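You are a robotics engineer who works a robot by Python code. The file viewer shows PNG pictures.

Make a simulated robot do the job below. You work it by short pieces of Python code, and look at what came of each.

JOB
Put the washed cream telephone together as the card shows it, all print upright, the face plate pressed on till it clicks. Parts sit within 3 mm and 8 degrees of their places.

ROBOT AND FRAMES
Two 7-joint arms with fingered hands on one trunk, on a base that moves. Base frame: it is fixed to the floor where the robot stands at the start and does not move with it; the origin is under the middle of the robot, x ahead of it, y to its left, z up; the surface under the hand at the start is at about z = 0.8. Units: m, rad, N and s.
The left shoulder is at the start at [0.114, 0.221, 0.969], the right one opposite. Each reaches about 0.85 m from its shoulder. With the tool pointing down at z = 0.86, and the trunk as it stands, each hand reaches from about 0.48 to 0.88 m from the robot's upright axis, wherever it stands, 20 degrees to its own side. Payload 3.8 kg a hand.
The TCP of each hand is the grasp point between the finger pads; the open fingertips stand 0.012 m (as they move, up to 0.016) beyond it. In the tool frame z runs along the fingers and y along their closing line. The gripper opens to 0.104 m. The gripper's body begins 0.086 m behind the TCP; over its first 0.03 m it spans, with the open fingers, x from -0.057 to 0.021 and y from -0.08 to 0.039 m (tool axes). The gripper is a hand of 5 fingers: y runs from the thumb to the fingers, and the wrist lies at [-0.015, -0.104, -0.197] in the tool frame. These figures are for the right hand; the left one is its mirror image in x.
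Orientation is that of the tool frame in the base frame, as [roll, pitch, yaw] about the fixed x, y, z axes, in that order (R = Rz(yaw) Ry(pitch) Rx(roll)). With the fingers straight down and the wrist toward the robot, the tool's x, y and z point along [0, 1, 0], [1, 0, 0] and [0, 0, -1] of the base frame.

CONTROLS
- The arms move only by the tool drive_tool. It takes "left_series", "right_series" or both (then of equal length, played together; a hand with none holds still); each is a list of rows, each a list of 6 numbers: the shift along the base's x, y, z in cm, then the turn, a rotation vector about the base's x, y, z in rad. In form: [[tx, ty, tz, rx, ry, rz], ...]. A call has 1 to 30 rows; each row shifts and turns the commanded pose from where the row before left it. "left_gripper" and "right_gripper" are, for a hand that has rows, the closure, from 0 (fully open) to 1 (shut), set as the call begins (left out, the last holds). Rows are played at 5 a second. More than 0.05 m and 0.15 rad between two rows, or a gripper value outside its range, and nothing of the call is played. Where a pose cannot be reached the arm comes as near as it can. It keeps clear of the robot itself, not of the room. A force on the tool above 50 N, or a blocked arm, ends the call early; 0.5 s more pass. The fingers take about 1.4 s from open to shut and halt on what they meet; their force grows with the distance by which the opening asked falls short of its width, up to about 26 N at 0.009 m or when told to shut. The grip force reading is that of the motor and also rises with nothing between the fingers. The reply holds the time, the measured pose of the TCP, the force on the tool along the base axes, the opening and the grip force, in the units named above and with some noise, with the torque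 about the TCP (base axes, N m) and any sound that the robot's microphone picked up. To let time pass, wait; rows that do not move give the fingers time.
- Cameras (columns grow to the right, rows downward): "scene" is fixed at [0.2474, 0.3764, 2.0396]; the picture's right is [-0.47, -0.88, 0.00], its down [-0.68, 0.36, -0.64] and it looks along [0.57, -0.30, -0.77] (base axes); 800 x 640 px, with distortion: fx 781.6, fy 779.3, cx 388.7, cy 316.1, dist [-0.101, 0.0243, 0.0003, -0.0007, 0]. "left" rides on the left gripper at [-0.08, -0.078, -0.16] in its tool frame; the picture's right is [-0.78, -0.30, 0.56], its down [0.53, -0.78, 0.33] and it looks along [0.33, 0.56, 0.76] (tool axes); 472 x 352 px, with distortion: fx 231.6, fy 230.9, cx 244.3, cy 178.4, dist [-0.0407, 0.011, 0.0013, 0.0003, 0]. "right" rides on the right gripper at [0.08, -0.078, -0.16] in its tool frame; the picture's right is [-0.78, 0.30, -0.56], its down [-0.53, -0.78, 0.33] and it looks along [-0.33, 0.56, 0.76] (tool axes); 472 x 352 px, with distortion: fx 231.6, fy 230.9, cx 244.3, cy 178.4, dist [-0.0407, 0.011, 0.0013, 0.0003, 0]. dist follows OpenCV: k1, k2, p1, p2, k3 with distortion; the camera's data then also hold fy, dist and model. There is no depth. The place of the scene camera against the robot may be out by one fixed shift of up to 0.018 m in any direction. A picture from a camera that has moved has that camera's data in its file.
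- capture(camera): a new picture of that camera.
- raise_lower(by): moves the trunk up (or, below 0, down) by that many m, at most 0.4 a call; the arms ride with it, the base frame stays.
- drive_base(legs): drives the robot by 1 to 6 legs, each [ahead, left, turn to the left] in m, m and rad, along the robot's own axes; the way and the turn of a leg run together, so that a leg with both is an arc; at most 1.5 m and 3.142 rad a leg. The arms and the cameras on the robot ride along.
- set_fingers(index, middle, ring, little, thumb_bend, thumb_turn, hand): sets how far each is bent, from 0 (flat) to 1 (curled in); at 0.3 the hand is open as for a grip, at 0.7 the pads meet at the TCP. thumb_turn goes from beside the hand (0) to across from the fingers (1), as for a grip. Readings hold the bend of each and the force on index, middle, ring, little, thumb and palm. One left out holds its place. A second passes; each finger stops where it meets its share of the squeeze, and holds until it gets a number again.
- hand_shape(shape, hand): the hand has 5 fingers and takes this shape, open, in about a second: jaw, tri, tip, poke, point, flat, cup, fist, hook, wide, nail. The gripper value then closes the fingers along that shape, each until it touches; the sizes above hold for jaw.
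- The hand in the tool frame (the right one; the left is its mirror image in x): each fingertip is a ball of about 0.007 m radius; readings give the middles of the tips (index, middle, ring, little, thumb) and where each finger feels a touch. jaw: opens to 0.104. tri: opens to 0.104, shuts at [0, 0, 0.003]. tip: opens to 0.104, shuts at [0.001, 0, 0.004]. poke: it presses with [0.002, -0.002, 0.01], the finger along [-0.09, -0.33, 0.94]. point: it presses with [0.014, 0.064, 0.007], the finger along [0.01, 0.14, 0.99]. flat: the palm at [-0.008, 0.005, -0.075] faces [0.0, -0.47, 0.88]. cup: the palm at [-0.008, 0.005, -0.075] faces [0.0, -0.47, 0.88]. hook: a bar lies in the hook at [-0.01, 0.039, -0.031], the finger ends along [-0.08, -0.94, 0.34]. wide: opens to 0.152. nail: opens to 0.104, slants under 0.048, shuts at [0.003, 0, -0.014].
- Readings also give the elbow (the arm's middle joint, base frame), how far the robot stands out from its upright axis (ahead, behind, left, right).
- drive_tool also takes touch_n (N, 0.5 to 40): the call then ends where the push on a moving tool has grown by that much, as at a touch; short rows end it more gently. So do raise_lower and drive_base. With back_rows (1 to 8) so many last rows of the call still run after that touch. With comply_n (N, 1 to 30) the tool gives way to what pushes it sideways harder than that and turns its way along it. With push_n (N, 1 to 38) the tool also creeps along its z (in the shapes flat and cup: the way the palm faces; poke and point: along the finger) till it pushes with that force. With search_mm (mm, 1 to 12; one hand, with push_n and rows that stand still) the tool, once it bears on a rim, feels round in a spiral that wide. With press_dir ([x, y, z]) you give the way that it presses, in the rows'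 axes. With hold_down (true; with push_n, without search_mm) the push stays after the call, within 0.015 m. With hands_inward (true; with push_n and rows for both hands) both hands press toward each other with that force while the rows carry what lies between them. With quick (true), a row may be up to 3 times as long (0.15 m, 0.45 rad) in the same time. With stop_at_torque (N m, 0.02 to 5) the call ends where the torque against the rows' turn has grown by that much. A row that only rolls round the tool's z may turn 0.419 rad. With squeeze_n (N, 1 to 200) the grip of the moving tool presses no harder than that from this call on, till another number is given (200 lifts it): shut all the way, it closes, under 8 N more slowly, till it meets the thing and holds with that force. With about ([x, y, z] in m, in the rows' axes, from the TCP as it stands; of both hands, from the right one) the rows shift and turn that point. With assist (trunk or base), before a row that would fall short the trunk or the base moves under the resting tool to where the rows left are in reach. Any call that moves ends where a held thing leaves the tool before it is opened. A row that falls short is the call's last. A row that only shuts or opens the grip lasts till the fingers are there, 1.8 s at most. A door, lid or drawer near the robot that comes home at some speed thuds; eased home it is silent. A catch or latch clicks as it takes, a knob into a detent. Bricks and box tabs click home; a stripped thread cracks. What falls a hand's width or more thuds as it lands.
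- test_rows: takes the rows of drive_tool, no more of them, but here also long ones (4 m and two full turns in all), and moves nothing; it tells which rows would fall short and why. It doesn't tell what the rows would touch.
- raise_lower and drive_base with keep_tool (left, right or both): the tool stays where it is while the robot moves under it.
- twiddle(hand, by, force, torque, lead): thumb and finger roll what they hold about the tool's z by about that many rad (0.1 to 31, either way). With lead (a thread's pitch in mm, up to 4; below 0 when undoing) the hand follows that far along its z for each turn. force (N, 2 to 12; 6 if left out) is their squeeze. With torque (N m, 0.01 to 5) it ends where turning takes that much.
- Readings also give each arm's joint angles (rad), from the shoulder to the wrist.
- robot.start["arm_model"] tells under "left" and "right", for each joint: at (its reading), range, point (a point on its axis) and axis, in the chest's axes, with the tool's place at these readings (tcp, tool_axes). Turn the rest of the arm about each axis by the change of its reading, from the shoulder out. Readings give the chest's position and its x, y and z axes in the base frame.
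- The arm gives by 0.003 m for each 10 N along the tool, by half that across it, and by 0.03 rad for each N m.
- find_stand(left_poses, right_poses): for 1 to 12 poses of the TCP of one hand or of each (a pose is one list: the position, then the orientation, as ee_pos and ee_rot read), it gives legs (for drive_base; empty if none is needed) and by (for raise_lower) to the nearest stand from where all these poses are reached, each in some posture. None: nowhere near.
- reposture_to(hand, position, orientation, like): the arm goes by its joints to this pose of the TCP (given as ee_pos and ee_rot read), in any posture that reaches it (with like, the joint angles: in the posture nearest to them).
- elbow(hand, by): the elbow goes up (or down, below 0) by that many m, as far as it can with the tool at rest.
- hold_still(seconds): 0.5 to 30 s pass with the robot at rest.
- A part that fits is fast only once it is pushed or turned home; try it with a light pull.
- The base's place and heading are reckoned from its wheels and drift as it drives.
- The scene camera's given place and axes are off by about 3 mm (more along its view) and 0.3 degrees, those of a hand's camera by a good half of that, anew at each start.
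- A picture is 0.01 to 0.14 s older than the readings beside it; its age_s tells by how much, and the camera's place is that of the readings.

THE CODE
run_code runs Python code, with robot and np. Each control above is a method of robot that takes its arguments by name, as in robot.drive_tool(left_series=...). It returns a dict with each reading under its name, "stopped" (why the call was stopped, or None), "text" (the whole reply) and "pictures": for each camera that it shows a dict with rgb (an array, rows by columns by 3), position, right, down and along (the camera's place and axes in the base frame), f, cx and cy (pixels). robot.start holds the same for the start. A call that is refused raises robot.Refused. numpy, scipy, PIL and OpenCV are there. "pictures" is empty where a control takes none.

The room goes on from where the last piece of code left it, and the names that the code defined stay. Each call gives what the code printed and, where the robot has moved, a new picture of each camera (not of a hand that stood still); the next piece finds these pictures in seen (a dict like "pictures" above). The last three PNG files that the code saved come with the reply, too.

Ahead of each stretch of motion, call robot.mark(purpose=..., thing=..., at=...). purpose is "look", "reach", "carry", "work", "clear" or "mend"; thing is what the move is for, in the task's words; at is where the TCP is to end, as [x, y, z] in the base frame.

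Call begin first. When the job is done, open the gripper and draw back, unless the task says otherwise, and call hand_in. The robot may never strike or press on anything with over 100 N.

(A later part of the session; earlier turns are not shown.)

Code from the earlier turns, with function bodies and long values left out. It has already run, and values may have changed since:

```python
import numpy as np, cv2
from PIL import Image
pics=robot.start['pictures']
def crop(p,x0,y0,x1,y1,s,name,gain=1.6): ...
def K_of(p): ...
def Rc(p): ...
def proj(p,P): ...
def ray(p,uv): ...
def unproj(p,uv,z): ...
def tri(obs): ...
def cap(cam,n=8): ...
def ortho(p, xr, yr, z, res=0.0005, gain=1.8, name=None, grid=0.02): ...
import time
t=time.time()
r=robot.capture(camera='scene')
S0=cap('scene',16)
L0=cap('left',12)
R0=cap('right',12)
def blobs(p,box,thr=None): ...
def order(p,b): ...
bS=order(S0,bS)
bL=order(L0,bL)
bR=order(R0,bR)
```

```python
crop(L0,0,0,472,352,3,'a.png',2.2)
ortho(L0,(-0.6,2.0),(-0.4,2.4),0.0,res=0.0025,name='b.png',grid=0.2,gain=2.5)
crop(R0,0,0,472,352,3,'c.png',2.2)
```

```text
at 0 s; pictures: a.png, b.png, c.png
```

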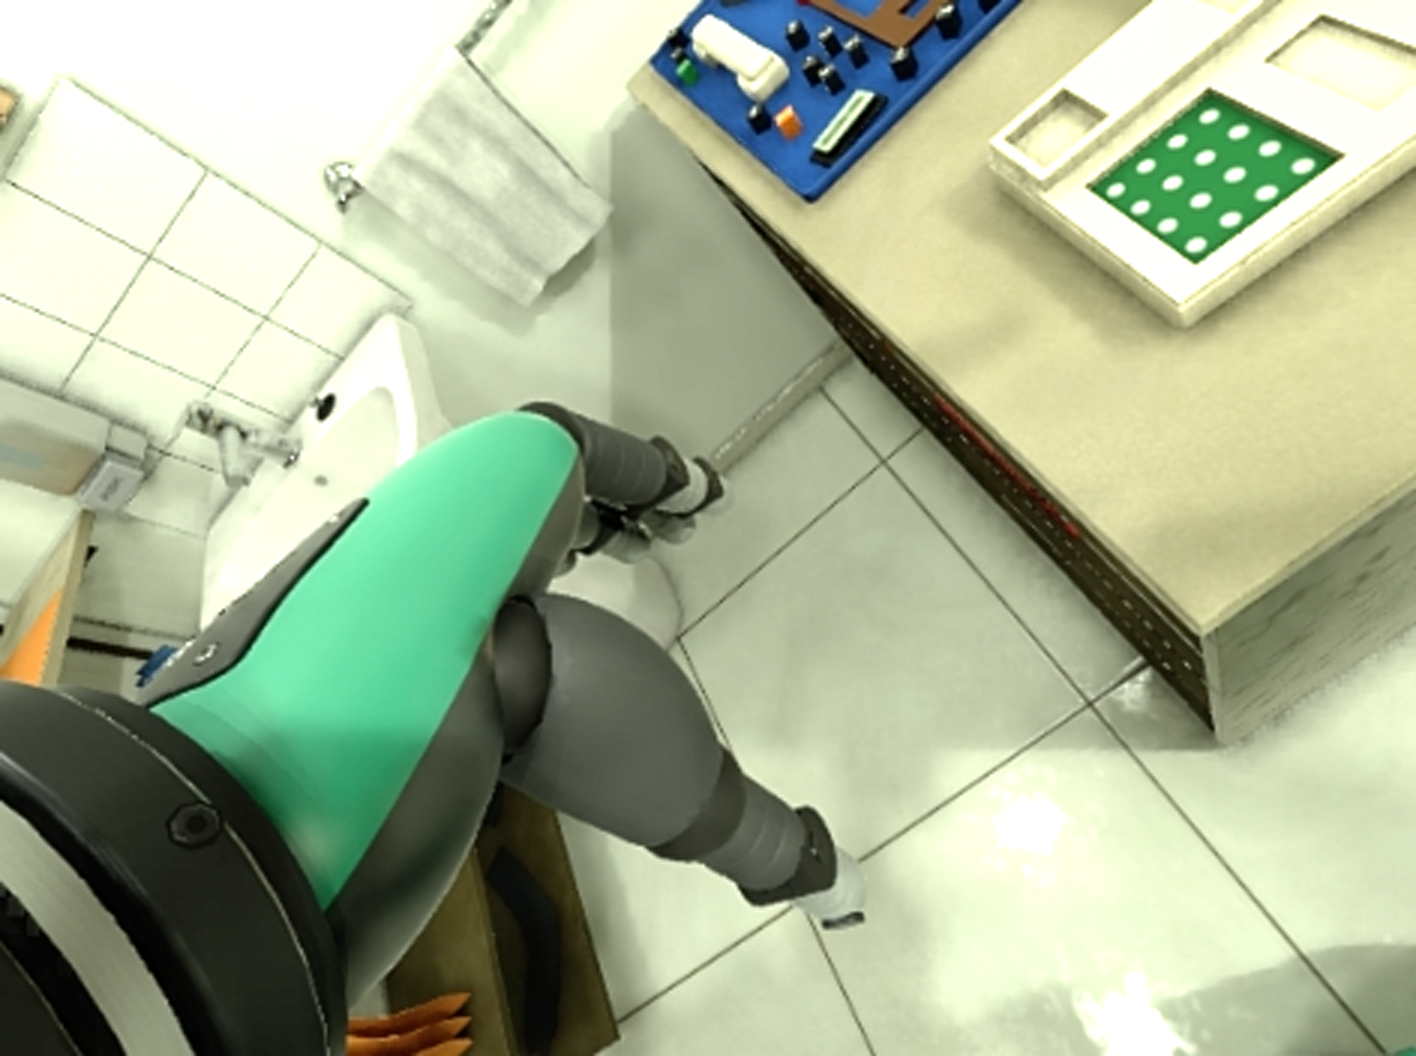

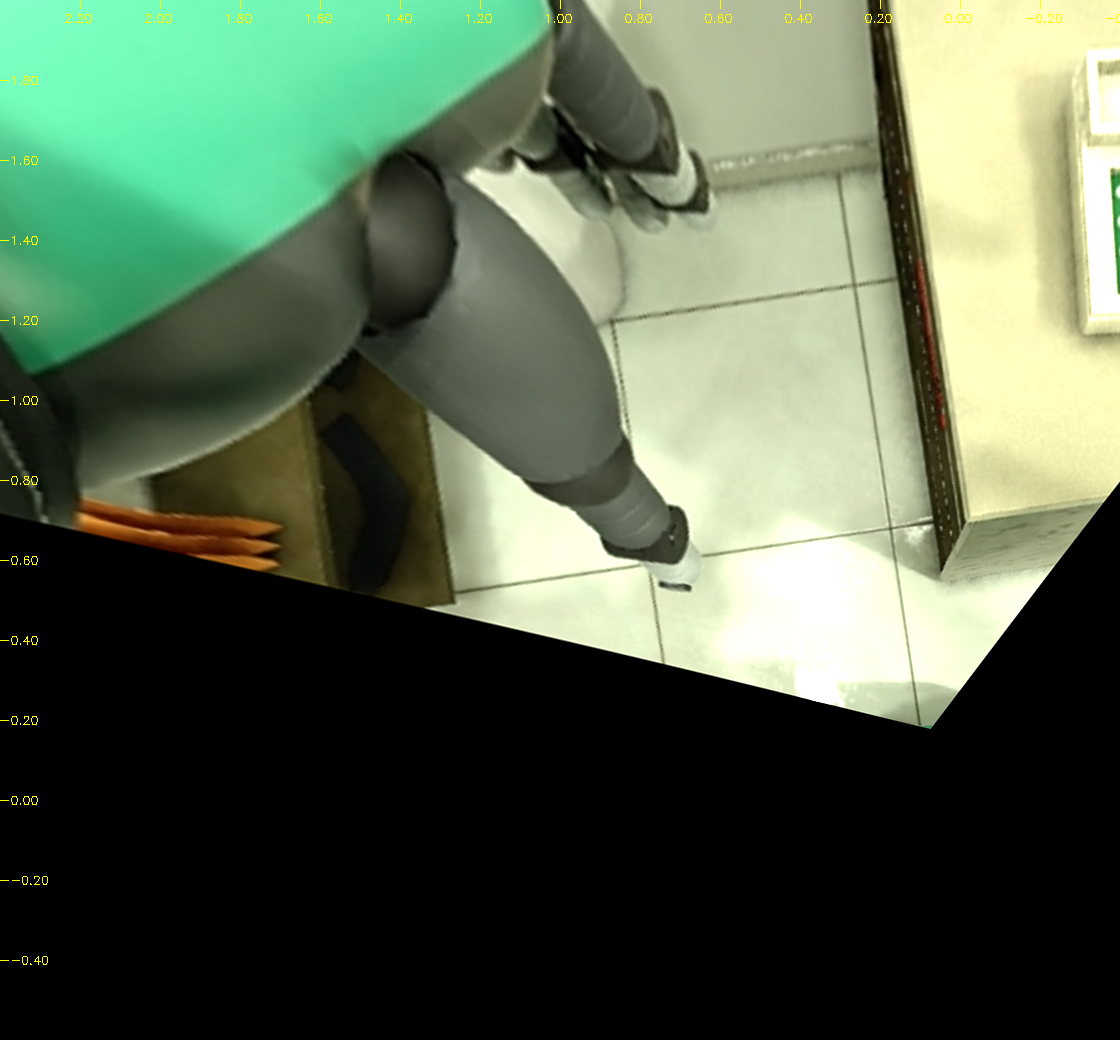

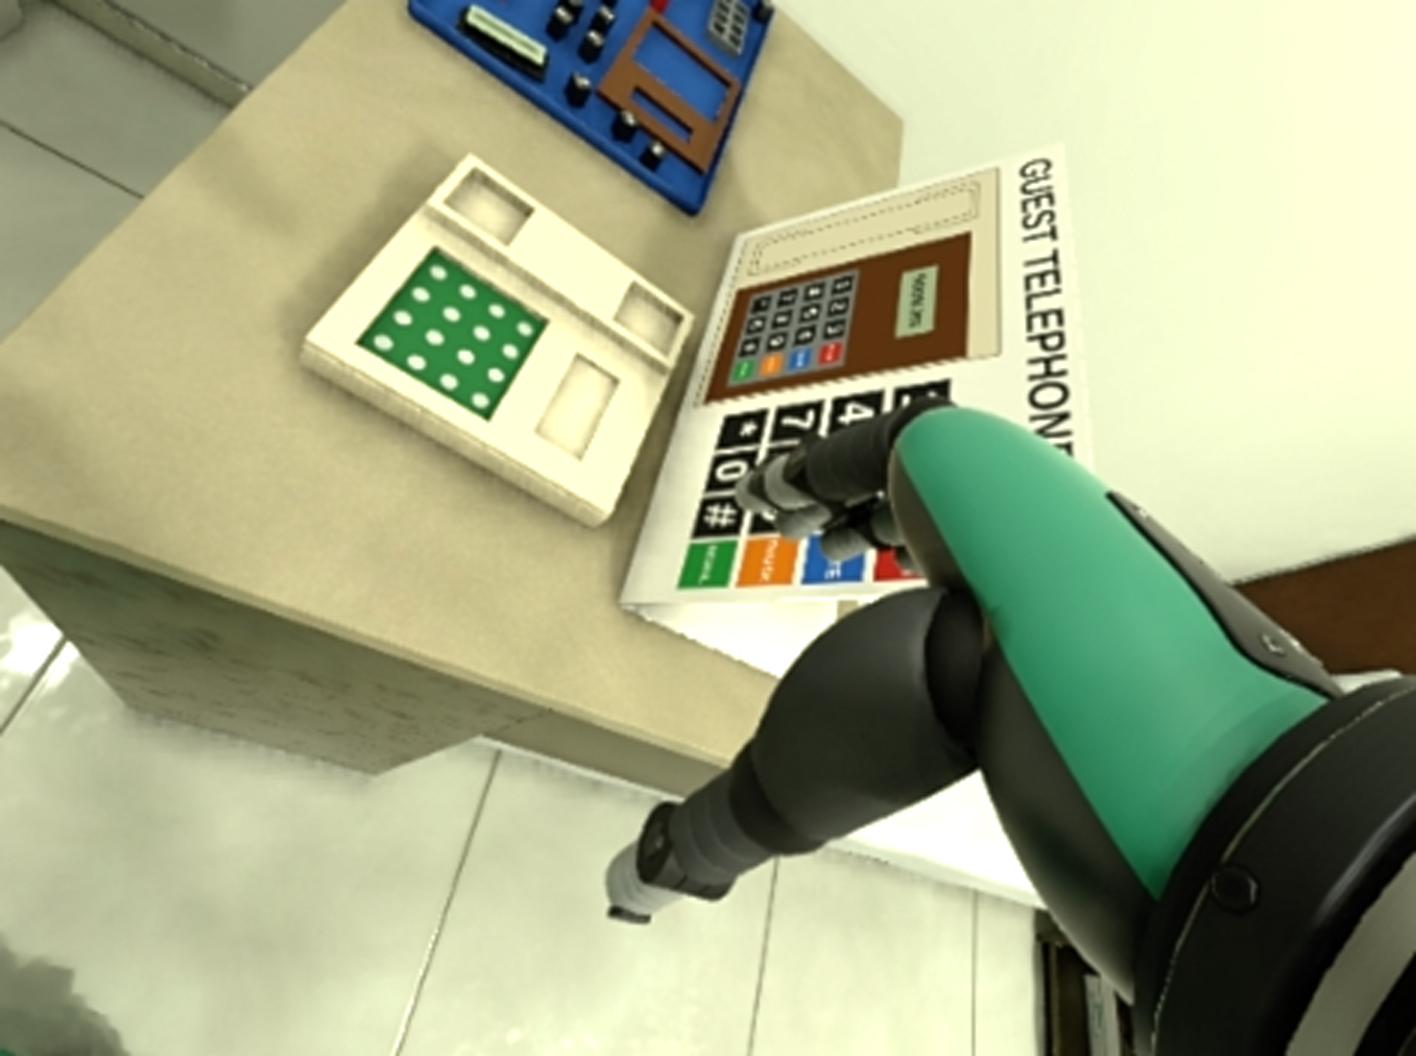

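```python
# floor lines
print('tile X', unproj(S0,[[244,518.5]],0), unproj(L0,[[882/3,461/3],[1090/3,705/3],[680/3,637/3]],0))
print('wall foot', unproj(S0,[[8,560],[230,432]],0), unproj(L0,[[720/3,478/3],[850/3,365/3]],0))
print('chest foot', unproj(L0,[[1218/3,742/3]],0), unproj(R0,[[375/3,773/3]],0))
print('bench foot', unproj(L0,[[620/3,1042/3],[557/3,815/3]],0))
print('table far-left corner',tri([(S0,[181.5,261]),(L0,[628/3,85/3])]))
print('table far-right corner',tri([(S0,[392,163]),(R0,[903/3,120/3])]))
print('card top-left',tri([(S0,[523,195]),(R0,[1062/3,143/3])]))
print('card bottom-right',tri([(S0,[597,467]),(R0,[622/3,603/3])]))
print('towel corners',tri([(S0,[138,321]),(L0,[611/3,210/3])]),tri([(S0,[48,362]),(L0,[530/3,305/3])]),tri([(S0,[102,223]),(L0,[455/3,48/3])]))
a=np.radians(8.5); U=np.array([np.cos(a),np.sin(a),0]); V=np.array([-np.sin(a),np.cos(a),0])
def onplane(p,uv,n,d):
    r=ray(p,uv); t=(d-p['position']@n)/(r@n); return p['position']+r*t[:,None]
for nm,uv in dict(sinkcorner=[393/3,313/3],tilecorner=[412/3,305/3],barmount=[338/3,180/3],tap=[205/3,420/3]).items():
    P=onplane(L0,[uv],U,1.61)[0]; print(nm,P,P@U,P@V)
for z in (0.8,0.85):
    P=unproj(L0,[[393/3,313/3],[420/3,335/3],[440/3,420/3],[210/3,540/3]],z); print(z,P@U,P@V)
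print('table near-left',[unproj(L0,[[1203/3,625/3]],z) for z in (0.8,0.81)])
print(robot.start['text'][:200])
```

```text
tile X [[1.2882 0.2866 0.    ]] [[1.2864 0.2658 0.    ]
 [0.6757 0.1745 0.    ]
 [1.192  0.8627 0.    ]]
wall foot [[1.4695 0.9209 0.    ]
 [1.5751 0.2198 0.    ]] [[1.5124 0.6241 0.    ]
 [1.5586 0.2188 0.    ]]
chest foot [[0.5547 0.0512 0.    ]] [[ 0.5983 -0.2741  0.    ]]
bench foot [[0.4833 1.2615 0.    ]
 [0.962  1.3291 0.    ]]
table far-left corner (array([1.5453, 0.2116, 0.7806]), [0.007926923466435521, 0.007926923466435509])
table far-right corner (array([ 1.6098, -0.3576,  0.7949]), [0.004186176084939553, 0.004186176084939786])
card top-left (array([ 1.1186, -0.3773,  1.0613]), [0.004871140212138192, 0.0048711402121380245])
card bottom-right (array([ 0.6878, -0.2912,  0.7696]), [0.0012582633108045675, 0.0012582633108049646])
towel corners (array([1.515 , 0.3501, 0.6772]), [0.00607782628482464, 0.006077826284824698]) (array([1.5195, 0.5676, 0.6512]), [0.006341899897677922, 0.006341899897677878]) (array([1.5276, 0.3463, 0.9733]), [0.007480922517389439, 0.007480922517389643])
sinkcorner [1.5205 0.7186 0.8086] 1.6100000000000003 0.4859864028986281
tilecorner [1.5249 0.6893 0.7938] 1.61 0.4563176347849723
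barmount [1.5394 0.5918 0.9789] 1.61 0.35777455526522656
tap [1.471  1.0495 0.9284] 1.6100000000000003 0.8205699209999996
0.8 [1.6333 1.4963 1.2757 1.6246] [0.495  0.4494 0.4516 1.0784]
0.85 [1.4971 1.3759 1.1809 1.4893] [0.4422 0.4018 0.4039 0.9579]
table near-left [array([[0.5383, 0.0594, 0.8   ]]), array([[0.5362, 0.0605, 0.81  ]])]
time: 0.0
left_ee_pos: [0.5243, 0.1863, 1.0702]
left_ee_rot: [3.141, -0.002, 1.571]
left_wrist_force: [-0.6, 0.5, 1.3]
left_ft_torque: [0.0, 0.01, 0.02]
left_gripper_width: 0.1036
left_grip_force: 0.1
at 0 s; pictures: none, as the robot has not moved
```

```python
from scipy.spatial.transform import Rotation as Rot
AM=robot.start['arm_model']
def rodr(a,t):
    a=np.asarray(a,float);a=a/np.linalg.norm(a);K=np.array([[0,-a[2],a[1]],[a[2],0,-a[0]],[-a[1],a[0],0]])
    return np.eye(3)+np.sin(t)*K+(1-np.cos(t))*K@K
ARM={h:dict(at=np.array(AM[h]['at']),rng=np.array(AM[h]['range']),pt=np.array(AM[h]['point']),ax=np.array(AM[h]['axis'])/np.linalg.norm(AM[h]['axis'],axis=1,keepdims=True),tcp=np.array(AM[h]['tcp']),R=np.array(AM[h]['tool_axes']).T) for h in AM}
def skew(a): return np.array([[0,-a[2],a[1]],[a[2],0,-a[0]],[-a[1],a[0],0]])
for h in ARM:
    ARM[h]['K']=np.array([skew(a) for a in ARM[h]['ax']]); ARM[h]['K2']=ARM[h]['K']@ARM[h]['K']
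def fkb(h,q):
    # batched: q (N,7) -> tcp, R, joint points, axes (chest frame)
    A=ARM[h];N=len(q);R=np.tile(np.eye(3),(N,1,1));t=np.zeros((N,3));ps=[];ax=[]
    d=q-A['at']
    for i in range(7):
        ps.append(R@A['pt'][i]+t);ax.append(R@A['ax'][i])
        Ri=np.eye(3)+np.sin(d[:,i])[:,None,None]*A['K'][i]+(1-np.cos(d[:,i]))[:,None,None]*A['K2'][i]
        ti=A['pt'][i]-Ri@A['pt'][i]
        t=np.einsum('nij,nj->ni',R,ti)+t;R=R@Ri
    return R@A['tcp']+t,R@A['R'],np.stack(ps,1),np.stack(ax,1)
def ikb(h,P,Rt,q,iters=80,null=0.15):
    A=ARM[h];q=q.copy();lo,hi=A['rng'].T;mid=(lo+hi)/2;half=(hi-lo)/2
    for it in range(iters):
        p,R,ps,ax=fkb(h,q)
        e=np.c_[P-p,0.3*Rot.from_matrix(Rt@R.transpose(0,2,1)).as_rotvec()]
        J=np.concatenate([np.cross(ax,p[:,None]-ps),0.3*ax],2).transpose(0,2,1)
        Jp=J.transpose(0,2,1)@np.linalg.inv(J@J.transpose(0,2,1)+1e-4*np.eye(6))
        dq=np.einsum('nij,nj->ni',Jp,e)
        if it<iters-15:
            g=-null*((q-mid)/half)**5*2
            dq+=g-np.einsum('nij,nj->ni',Jp@J,g)
        dq/=np.maximum(1,np.abs(dq).max(1,keepdims=True)/0.3)
        q=np.clip(q+dq,lo,hi)
    p,R,ps,ax=fkb(h,q)
    err=np.linalg.norm(np.c_[P-p,0.3*Rot.from_matrix(Rt@R.transpose(0,2,1)).as_rotvec()],axis=1)
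    return q,err,np.minimum(q-lo,hi-q).min(1),ps
RD=np.array([[0,1,0],[1,0,0],[0,0,-1.]]).T
def Rz(t): return rodr([0,0,1],t)
def Rdown(psi): return Rz(psi)@RD   # psi: heading of tool y (thumb->fingers)
cp=np.array(robot.start['chest position']); cR=np.array(robot.start['chest axes']).T
print(cR)
q0=ARM['left']['at'][None]; p,R,_,_=fkb('left',q0); print(cR@p[0]+cp, cR@R[0])
def yawmap(h,cp,cR,z=0.84,xs=(0.4,0.5,0.6,0.7,0.8),ys=(-0.2,-0.1,0,0.1,0.2,0.3,0.4,0.5)):
    ps=np.radians(np.arange(-180,180,15))
    for x in xs:
        for y in ys:
            P=np.tile(cR.T@(np.array([x,y,z])-cp),(len(ps),1))
            Rt=np.array([cR.T@Rdown(a) for a in ps])
            q=np.tile(ARM[h]['at'],(len(ps),1)); 
            best=np.full(len(ps),-1.);
            for d7 in (0,1.5,-1.5,-3):
                qq=q.copy();qq[:,6]=np.clip(qq[:,6]+d7*(1 if h=='left' else -1),-3,3)
                qs,err,mg,_=ikb(h,P,Rt,qq,60)
                best=np.maximum(best,np.where(err<0.002,mg,-1))
            print('%.1f %5.1f'%(x,y),''.join('.' if b<0 else str(min(9,int(b*10))) for b in best))
t=time.time()
print('          -180  -90   0     90')
yawmap('left',cp,cR); print(time.time()-t)
```

```text
[[ 0.9294  0.      0.369 ]
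 [ 0.      1.      0.    ]
 [-0.369   0.      0.9294]]
[0.525  0.186  1.0711] [[-0.0002  0.9999 -0.0003]
 [ 1.      0.0002  0.0001]
 [ 0.0001 -0.0003 -0.9999]]
          -180  -90   0     90
0.4  -0.2 012344555432110.........
0.4  -0.1 1345654332333322110...00
0.4   0.0 123443211000112220000001
0.4   0.1 123443210.....0111000000
0.4   0.2 011233210.......000....0
0.4   0.3 ..012443210.............
0.4   0.4 ....0245432100..00......
0.4   0.5 .....023554432211223....
0.5  -0.2 ...123444443210.........
0.5  -0.1 0123567765554322100.....
0.5   0.0 01234565433333222110....
0.5   0.1 01124554322222221110....
0.5   0.2 .0123455432111111000....
0.5   0.3 ..0013455432111100.00...
0.5   0.4 ....01246654332210......
0.5   0.5 ......1246876544410.....
0.6  -0.2 ......23333210..........
0.6  -0.1 ....3456666654320.......
0.6   0.0 ..01346777765432110.....
0.6   0.1 ..0124567665543221100...
0.6   0.2 ...023456765543211100...
0.6   0.3 ....02346776554211000...
0.6   0.4 .....0234677765321000...
0.6   0.5 .......13568886532100...
0.7  -0.2 ..........0.............
0.7  -0.1 .......24444320.........
0.7   0.0 ......46677765432.......
0.7   0.1 ......4567776543210.....
0.7   0.2 ......34677765432110....
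0.7   0.3 .......3567776543210....
0.7   0.4 ........356777643211....
0.7   0.5 ..........577776432.....
0.8  -0.2 ........................
0.8  -0.1 ........................
0.8   0.0 ...........32...........
0.8   0.1 ..........56654.........
0.8   0.2 ..........677765........
0.8   0.3 ..........1677651.......
0.8   0.4 ............4664........
0.8   0.5 ........................
19.53498888015747
at 0 s; pictures: none, as the robot has not moved
```

```python
items=dict(farR=(1.475,-0.11),blue=(1.48,-0.055),farL=(1.46,0.12),green=(1.37,0.125),fr1=(1.43,0.0),fr2=(1.41,-0.09),red=(1.325,-0.02),mid=(1.17,0.01),nearR=(1.09,-0.12),k_tl=(0.80,-0.123),k_br=(0.723,-0.063),k_tr=(0.727,-0.127),disp=(0.77,-0.185))
def evalstand(u0,v0,dh,h='left',cp=cp,cR=cR):
    c=u0*U+v0*V; hd=a-np.pi/2+np.radians(dh); Rb=Rz(hd)
    ps=np.radians(np.arange(-180,180,15))
    print('stand',u0,v0,dh,c[:2],hd)
    Ps=[];Rs=[]
    for k,(x,y) in items.items():
        P=Rb.T@(np.array([x,y,0.84])-c)
        for s in ps: Ps.append(cR.T@(P-cp));Rs.append(cR.T@Rdown(s-np.radians(dh)))
    Ps=np.array(Ps);Rs=np.array(Rs);best=np.full(len(Ps),-1.);eu=np.zeros(len(Ps))
    for d7 in (0,1.5,-1.5):
        q=np.tile(ARM[h]['at'],(len(Ps),1));q[:,6]+=d7*(1 if h=='left' else -1)
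        qs,err,mg,pts=ikb(h,Ps,Rs,q,50); m=np.where(err<0.002,mg,-1)
        e=((pts[:,3]@cR.T+cp)@Rb.T+c)@U
        eu=np.where(m>best,e,eu);best=np.maximum(best,m)
    for k,b,e in zip(items,best.reshape(len(items),-1),eu.reshape(len(items),-1)):
        print('%7s'%k,''.join('.' if x<0 else str(min(9,int(x*10))) for x in b),'elbow u @0,-30,30: %.2f %.2f %.2f'%(e[12],e[10],e[14]))
print('        -180  -90   0     90')
for s in [(0.93,0.38,0),(0.97,0.36,0),(0.93,0.38,-10),(0.93,0.38,10),(1.0,0.38,-10)]: evalstand(*s)
```

```text
-180  -90   0     90
stand 0.93 0.38 0 [0.8636 0.5133] -1.4224433403753785
   farR ..........167776543..... elbow u @0,-30,30: 1.38 1.32 1.39
   blue .........457877543211... elbow u @0,-30,30: 1.42 1.39 1.42
   farL ......0246766554420..... elbow u @0,-30,30: 1.43 1.44 1.43
  green .....0246654322220...... elbow u @0,-30,30: 1.43 1.44 1.43
    fr1 ......023578876532100... elbow u @0,-30,30: 1.44 1.43 1.44
    fr2 ........2567776532210... elbow u @0,-30,30: 1.41 1.39 1.40
    red .....1235677665321000... elbow u @0,-30,30: 1.43 1.43 1.43
    mid ..0123456443223210000... elbow u @0,-30,30: 1.42 1.43 1.40
  nearR ....1345677764332100.... elbow u @0,-30,30: 1.33 1.34 1.29
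   k_tl .....1344443320......... elbow u @0,-30,30: 1.10 1.14 1.03
   k_br .....123332210.......... elbow u @0,-30,30: 1.04 1.09 0.00
   k_tr .......122110........... elbow u @0,-30,30: 1.01 1.06 0.00
   disp ........1111............ elbow u @0,-30,30: 0.00 1.05 0.00
stand 0.97 0.36 0 [0.9061 0.4994] -1.4224433403753785
   farR .........46777654321.... elbow u @0,-30,30: 1.44 1.42 1.44
   blue ........3567876532100... elbow u @0,-30,30: 1.47 1.46 1.47
   farL .....01357654333320..... elbow u @0,-30,30: 1.47 1.48 1.47
  green ....0135543211001....... elbow u @0,-30,30: 1.46 1.47 1.47
    fr1 .....013467776642100.... elbow u @0,-30,30: 1.48 1.48 1.48
    fr2 .......24577775432100... elbow u @0,-30,30: 1.46 1.45 1.45
    red ....01345765544210000... elbow u @0,-30,30: 1.47 1.47 1.46
    mid .00124564332222111000... elbow u @0,-30,30: 1.45 1.46 1.42
  nearR ...0235677765432210..... elbow u @0,-30,30: 1.35 1.37 1.31
   k_tl .....023333210.......... elbow u @0,-30,30: 1.10 1.14 0.00
   k_br .....0122210............ elbow u @0,-30,30: 0.00 1.09 0.00
   k_tr .......0000............. elbow u @0,-30,30: 0.00 1.06 0.00
   disp .........00............. elbow u @0,-30,30: 0.00 1.06 0.00
stand 0.93 0.38 -10 [0.8636 0.5133] -1.5969762655748114
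   farR ..........5788764321.... elbow u @0,-30,30: 1.39 1.35 1.39
   blue .........4678876431100.. elbow u @0,-30,30: 1.41 1.39 1.41
   farL ......024554333344443... elbow u @0,-30,30: 1.40 1.41 1.40
  green ....01345433221112232... elbow u @0,-30,30: 1.39 1.40 1.40
    fr1 ......0246877766420..... elbow u @0,-30,30: 1.42 1.42 1.42
    fr2 ........3578876532100... elbow u @0,-30,30: 1.40 1.39 1.40
    red .....0246876554310...... elbow u @0,-30,30: 1.42 1.42 1.42
    mid ..012356432211110....... elbow u @0,-30,30: 1.41 1.42 1.39
  nearR ...01345777654321100.... elbow u @0,-30,30: 1.33 1.34 1.30
   k_tl ....3567776543210....... elbow u @0,-30,30: 1.11 1.15 1.05
   k_br ...2455666544210........ elbow u @0,-30,30: 1.05 1.10 0.99
   k_tr .....3455554320......... elbow u @0,-30,30: 1.03 1.08 0.97
   disp ......345554320......... elbow u @0,-30,30: 1.04 1.08 0.96
stand 0.93 0.38 10 [0.8636 0.5133] -1.2479104151759455
   farR ...........1677653...... elbow u @0,-30,30: 1.36 0.00 1.37
   blue ..........5777764332.... elbow u @0,-30,30: 1.41 1.37 1.41
   farL ......02357876553200.... elbow u @0,-30,30: 1.46 1.46 1.46
  green ....012357654333200..... elbow u @0,-30,30: 1.46 1.46 1.46
    fr1 .......13567776532110... elbow u @0,-30,30: 1.44 1.43 1.44
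    fr2 .........3677765432..... elbow u @0,-30,30: 1.40 1.37 1.39
    red .....0235677765432100... elbow u @0,-30,30: 1.43 1.43 1.42
    mid ..00234566544432211100.. elbow u @0,-30,30: 1.42 1.42 1.39
  nearR ......4567776543210..... elbow u @0,-30,30: 1.31 1.32 1.27
   k_tl .......01110............ elbow u @0,-30,30: 0.00 1.11 0.00
   k_br .......0000............. elbow u @0,-30,30: 0.00 1.08 0.00
   k_tr ........................ elbow u @0,-30,30: 0.00 0.00 0.00
   disp ........................ elbow u @0,-30,30: 0.00 0.00 0.00
stand 1.0 0.38 -10 [0.9328 0.5236] -1.5969762655748114
   farR ........1567876532110... elbow u @0,-30,30: 1.46 1.44 1.45
   blue .......1357888653210.... elbow u @0,-30,30: 1.48 1.47 1.48
   farL .....124554333222333.... elbow u @0,-30,30: 1.47 1.48 1.47
  green ....124554321000012..... elbow u @0,-30,30: 1.47 1.47 1.47
    fr1 .....0135787655420...... elbow u @0,-30,30: 1.49 1.49 1.49
    fr2 ......12467887542100.... elbow u @0,-30,30: 1.47 1.46 1.46
    red ....02357765444210...... elbow u @0,-30,30: 1.48 1.49 1.47
    mid .0123455432111210000.... elbow u @0,-30,30: 1.46 1.47 1.43
  nearR ...02356777654321100.... elbow u @0,-30,30: 1.36 1.38 1.32
   k_tl .....2455554320......... elbow u @0,-30,30: 1.10 1.15 1.04
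   k_br ....0233333210.......... elbow u @0,-30,30: 1.05 1.10 0.00
   k_tr ......0222210........... elbow u @0,-30,30: 1.02 1.07 0.00
   disp ........2221............ elbow u @0,-30,30: 0.00 1.07 0.00
at 0 s; pictures: none, as the robot has not moved
```

```python
def show(r,h=None):
    keys=['stopped','time','robot x, y, heading','chest position','stands out','trunk travel left (down, up)']
    for hh in ([h] if h else ['left','right']):
        keys+=[hh+'_'+k for k in ('ee_pos','ee_rot','wrist_force','gripper_width','grip_force','finger forces','joint angles','elbow')]
    for k in keys:
        if k in r: print(k,':',r[k])
    for k in r:
        if k not in robot.start and k not in keys: print('*',k,':',r[k])
robot.mark(purpose='reach',thing='telephone parts on the tray',at=[1.02,-0.01,1.07])
r=robot.drive_base(legs=[[0,0.53*1.62,-1.62]])
print(r['text'])
```

```text
time: 4.7
left_ee_pos: [0.6937, -0.0357, 1.0711]
left_ee_rot: [-3.14, -0.001, -0.083]
left_wrist_force: [0.2, -1.1, 0.2]
left_ft_torque: [-0.01, -0.04, -0.03]
left_gripper_width: 0.1036
left_grip_force: 0.1
left_shape: jaw
left_bend: [0.3, 0.3, 0.3, 0.3, 0.3, 0.97]
left_finger forces: [0.0, 0.0, 0.1, 0.0, 0.1, 0.0]
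left_fingertips: [[-0.0061, 0.0584, 0.0031], [0.0106, 0.0591, 0.0035], [0.0283, 0.0592, -0.0002], [0.044, 0.0571, -0.0179], [0.0004, -0.0586, 0.0015]]
left_joint angles: [2.147, 0.785, -0.855, 1.82, 1.34, -2.011, 0.871]
left_elbow: [0.9325, 0.1414, 1.0345]
right_ee_pos: [0.2745, -0.0135, 1.0764]
right_ee_rot: [-3.14, -0.002, -0.082]
right_wrist_force: [-0.9, -0.9, -0.2]
right_ft_torque: [0.0, 0.02, 0.01]
right_gripper_width: 0.1035
right_grip_force: 0.0
right_shape: jaw
right_bend: [0.3, 0.3, 0.3, 0.3, 0.3, 0.97]
right_finger forces: [0.0, 0.0, 0.1, 0.0, 0.0, 0.0]
right_fingertips: [[0.0061, 0.0581, 0.0035], [-0.0105, 0.059, 0.0041], [-0.028, 0.0593, -0.0003], [-0.0431, 0.0571, -0.0194], [-0.0003, -0.059, 0.002]]
right_joint angles: [2.101, 0.85, -0.787, 1.761, -1.834, 2.007, -2.416]
right_elbow: [0.1027, 0.2209, 1.0233]
trunk travel left (down, up): [-0.075, 0.381]
robot x, y, heading: [0.5484, 0.502, -1.652]
stands out: [0.613, 0.337, 0.491, 0.507]
chest position: [0.5444, 0.4242, 0.9833]
chest axes: [[-0.076, -0.9263, -0.3691], [0.9966, -0.0821, 0.0006], [-0.0309, -0.3678, 0.9294]]
cut short: leg 1
at 5 s; pictures: scene, right, left
```

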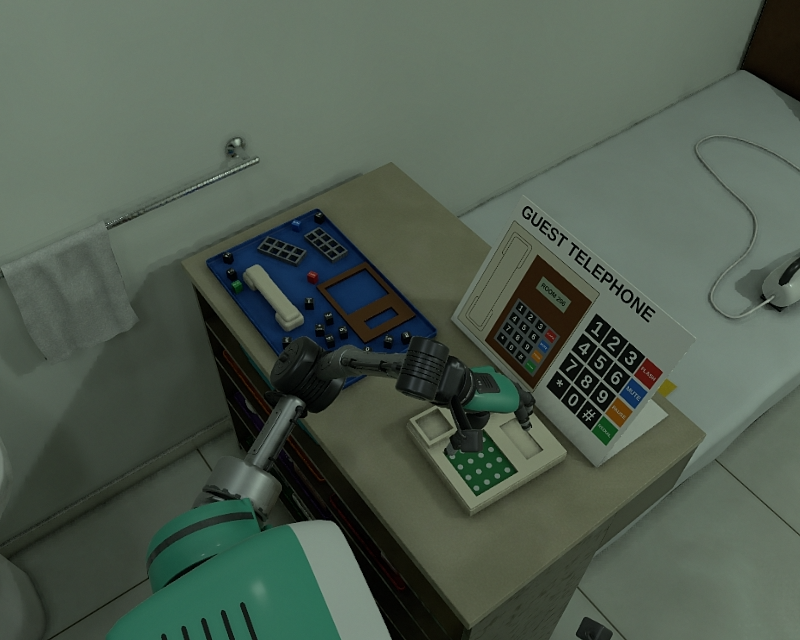

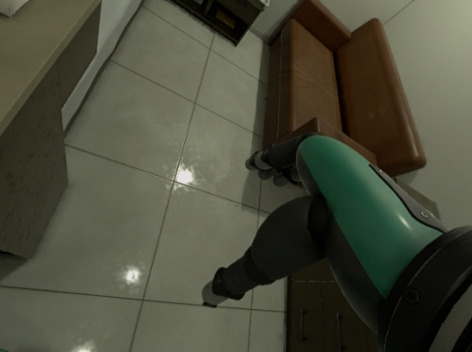

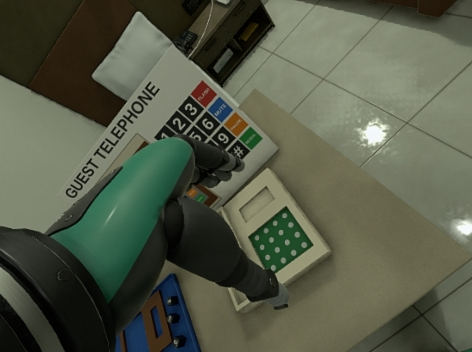

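```python
print(r['stopped']); print([k for k in r if k not in robot.start], r.get('cut short'))
S1=cap('scene',8); L1=cap('left',10); R1=cap('right',4)
crop(R1,0,0,472,352,3,'a.png',2.2)
crop(L1,0,0,472,352,3,'b.png',2.0)
bL1=order(L1,blobs(L1,(240,200,315,280)))
print(unproj(L1,bL1,0.83)); print(unproj(L0,bL,0.83))
print(unproj(R1,[[25,258],[68,185]],0))
```

```text
None
['cut short'] leg 1
[[ 0.8045 -0.1241  0.83  ]
 [ 0.8027 -0.1023  0.83  ]
 [ 0.8009 -0.0802  0.83  ]
 [ 0.7991 -0.0584  0.83  ]
 [ 0.7805 -0.1258  0.83  ]
 [ 0.7787 -0.1042  0.83  ]
 [ 0.7768 -0.0822  0.83  ]
 [ 0.7751 -0.0604  0.83  ]
 [ 0.7567 -0.1279  0.83  ]
 [ 0.7549 -0.1061  0.83  ]
 [ 0.753  -0.084   0.83  ]
 [ 0.7514 -0.0623  0.83  ]
 [ 0.7328 -0.1299  0.83  ]
 [ 0.7311 -0.108   0.83  ]
 [ 0.7294 -0.086   0.83  ]
 [ 0.7276 -0.0642  0.83  ]]
[[ 0.8016 -0.1257  0.83  ]
 [ 0.8004 -0.1039  0.83  ]
 [ 0.7989 -0.0819  0.83  ]
 [ 0.7974 -0.06    0.83  ]
 [ 0.7775 -0.1272  0.83  ]
 [ 0.7762 -0.1054  0.83  ]
 [ 0.7748 -0.0833  0.83  ]
 [ 0.7735 -0.0614  0.83  ]
 [ 0.7535 -0.1286  0.83  ]
 [ 0.7522 -0.1068  0.83  ]
 [ 0.7508 -0.0848  0.83  ]
 [ 0.7494 -0.0629  0.83  ]
 [ 0.7296 -0.1301  0.83  ]
 [ 0.7283 -0.1083  0.83  ]
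 [ 0.7269 -0.0863  0.83  ]
 [ 0.7254 -0.0645  0.83  ]]
[[ 0.5676  0.0478  0.    ]
 [ 0.5984 -0.275   0.    ]]
at 5 s; pictures: a.png, b.png
```

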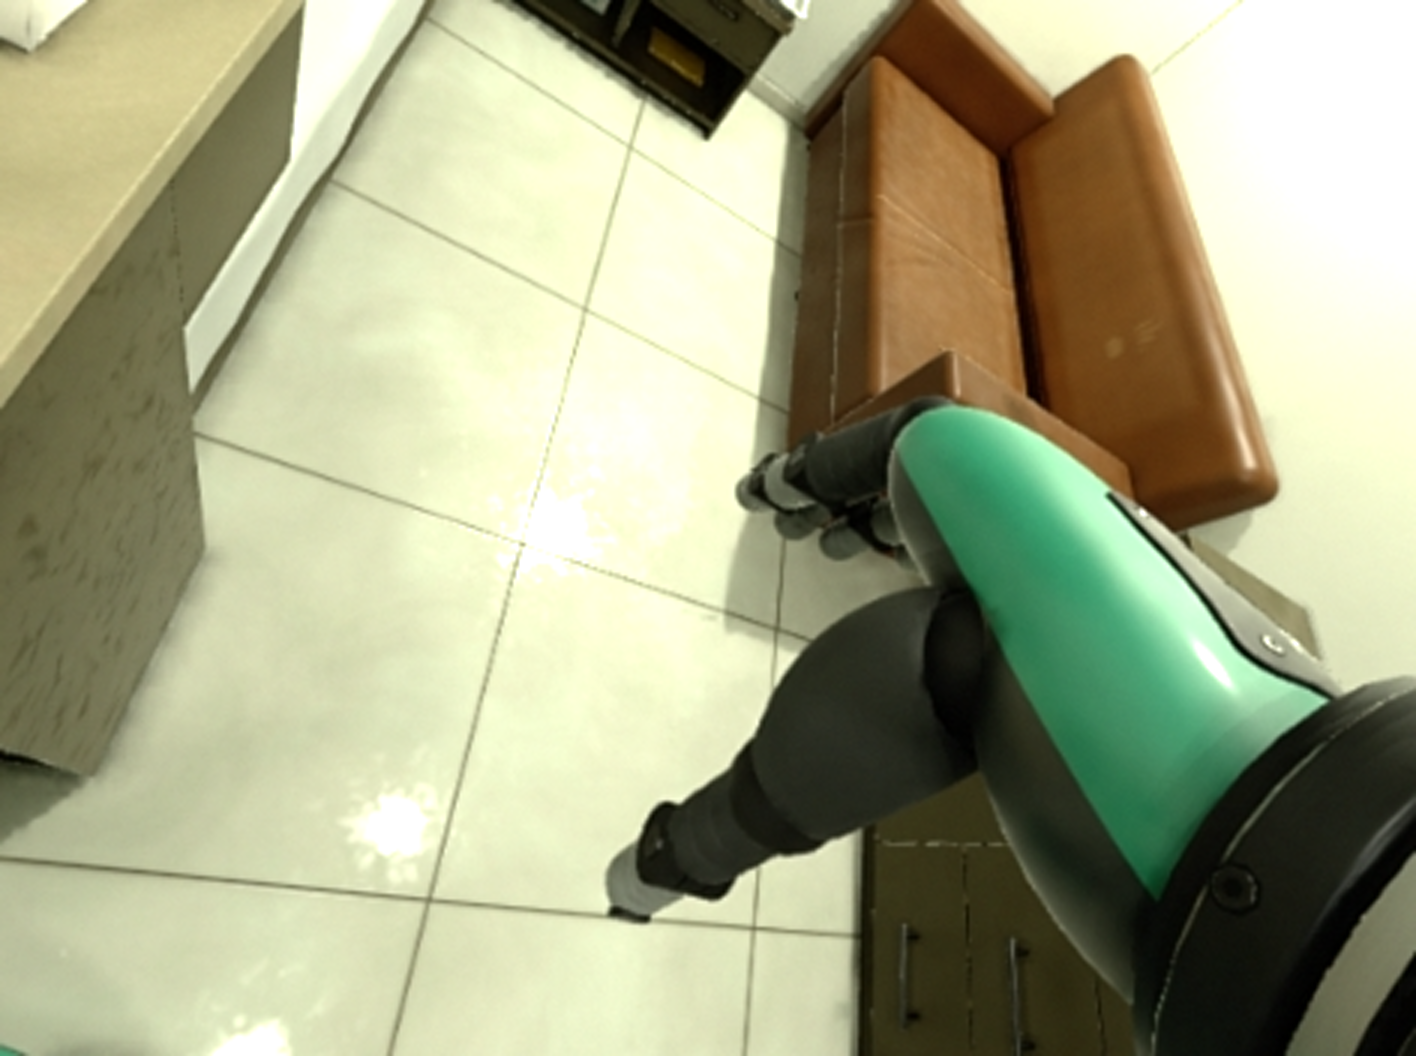

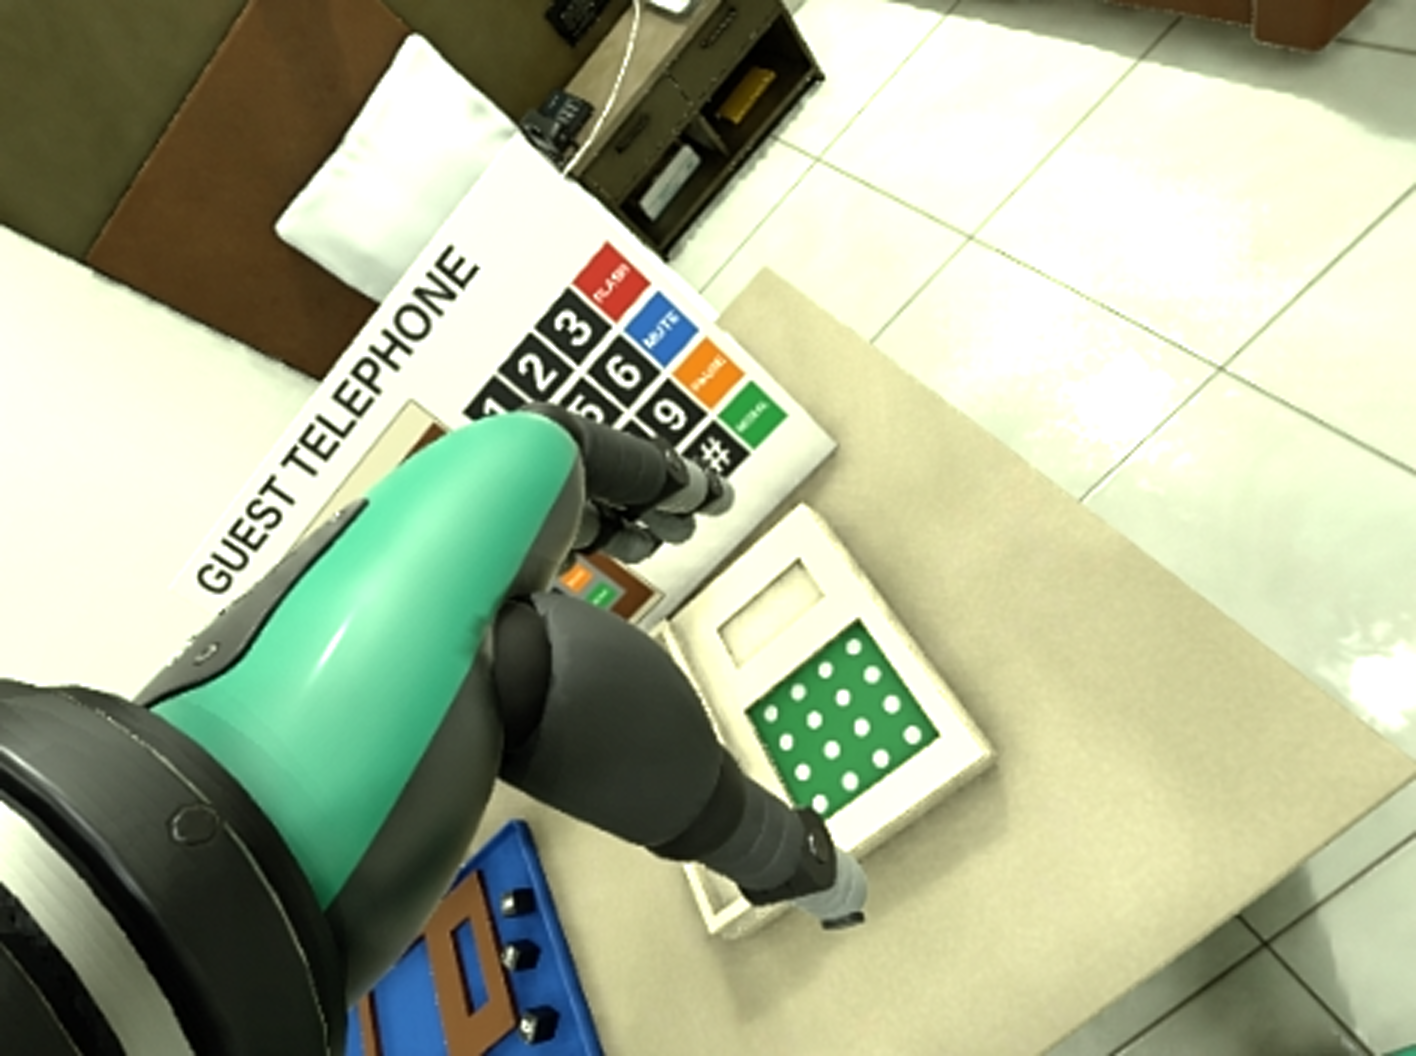

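```python
for z in (0.7,0.8):
    P=unproj(S0,[[0,440],[8,475],[0,510],[0,560],[0,640],[100,640],[200,640]],z); print(z,'u',P@U,'v',P@V)
crop(S1,0,380,420,640,3,'a.png',2.2)
P=unproj(S1,[[108,632],[330,522],[385,630],[150,560],[255,505]],1.1); print(P)
```

```text
0.7 u [1.4056 1.3177 1.2534 1.1556 1.0145 0.9154 0.8169] v [0.4958 0.5096 0.5485 0.5831 0.634  0.4901 0.3499]
0.8 u [1.3231 1.2418 1.1823 1.0918 0.9612 0.8695 0.7784] v [0.4839 0.4966 0.5327 0.5647 0.6117 0.4786 0.3489]
[[0.663  0.5359 1.1   ]
 [0.6707 0.238  1.1   ]
 [0.5141 0.24   1.1   ]
 [0.728  0.4623 1.1   ]
 [0.7381 0.315  1.1   ]]
at 5 s; pictures: a.png
```

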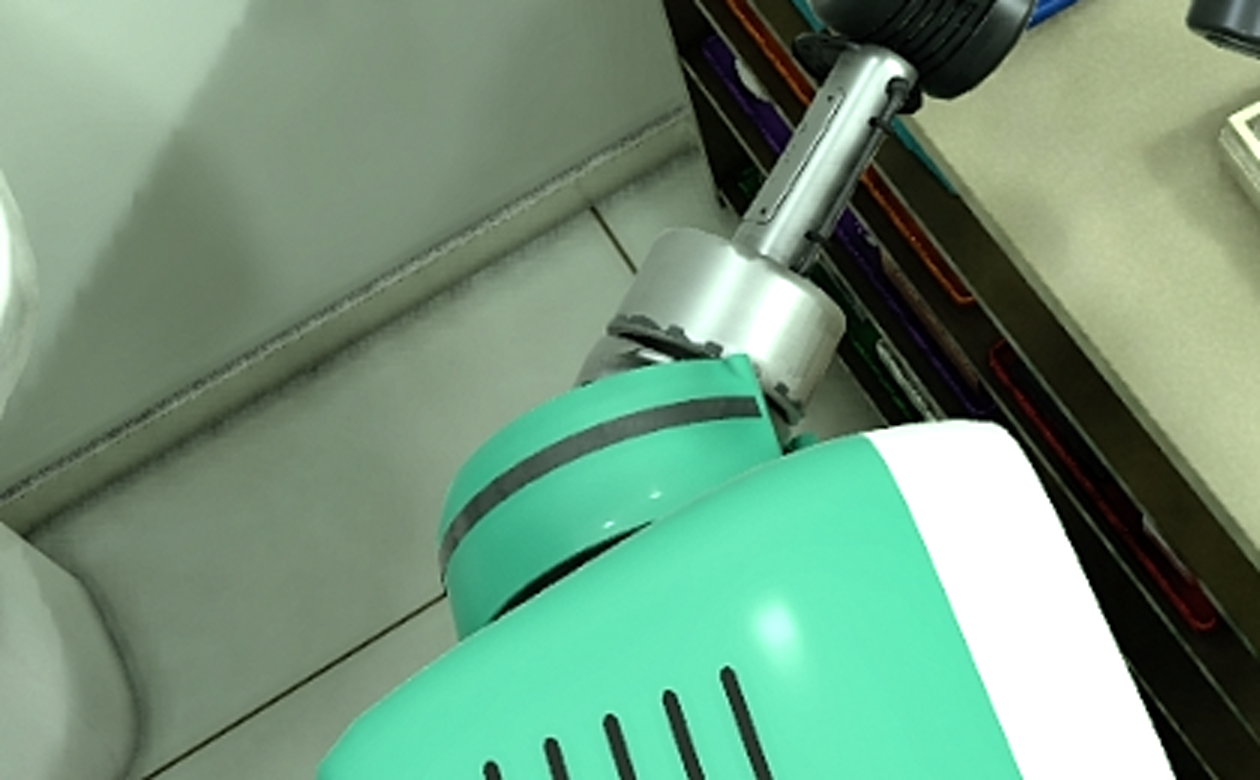

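```python
r=robot.drive_base(legs=[[-0.042,0.312,0]])
show(r)
S2=cap('scene',8); L2=cap('left',12); R2=cap('right',10)
crop(L2,0,0,472,352,3,'a.png',1.8)
crop(R2,0,0,472,352,3,'b.png',1.8)
```

```text
stopped : None
time : 7.3
robot x, y, heading : [0.877, 0.5152, -1.66]
chest position : [0.869, 0.4409, 0.9836]
stands out : [0.613, 0.365, 0.492, 0.506]
trunk travel left (down, up) : [-0.075, 0.381]
left_ee_pos : [1.0176, -0.0206, 1.0713]
left_ee_rot : [3.141, -0.001, -0.083]
left_wrist_force : [0.1, 1.0, 0.1]
left_gripper_width : 0.1036
left_grip_force : 0.0
left_finger forces : [0.1, 0.1, 0.1, 0.0, 0.0, 0.1]
left_joint angles : [2.147, 0.785, -0.855, 1.82, 1.34, -2.011, 0.871]
left_elbow : [1.2599, 0.1578, 1.0297]
right_ee_pos : [0.6001, 0.0014, 1.0755]
right_ee_rot : [3.142, -0.002, -0.082]
right_wrist_force : [0.2, 0.1, -0.2]
right_gripper_width : 0.1035
right_grip_force : 0.1
right_finger forces : [0.0, 0.0, 0.1, 0.1, 0.0, 0.0]
right_joint angles : [2.101, 0.85, -0.787, 1.761, -1.834, 2.007, -2.416]
right_elbow : [0.421, 0.2383, 1.0206]
at 7 s; pictures: scene, right, left, a.png, b.png
```

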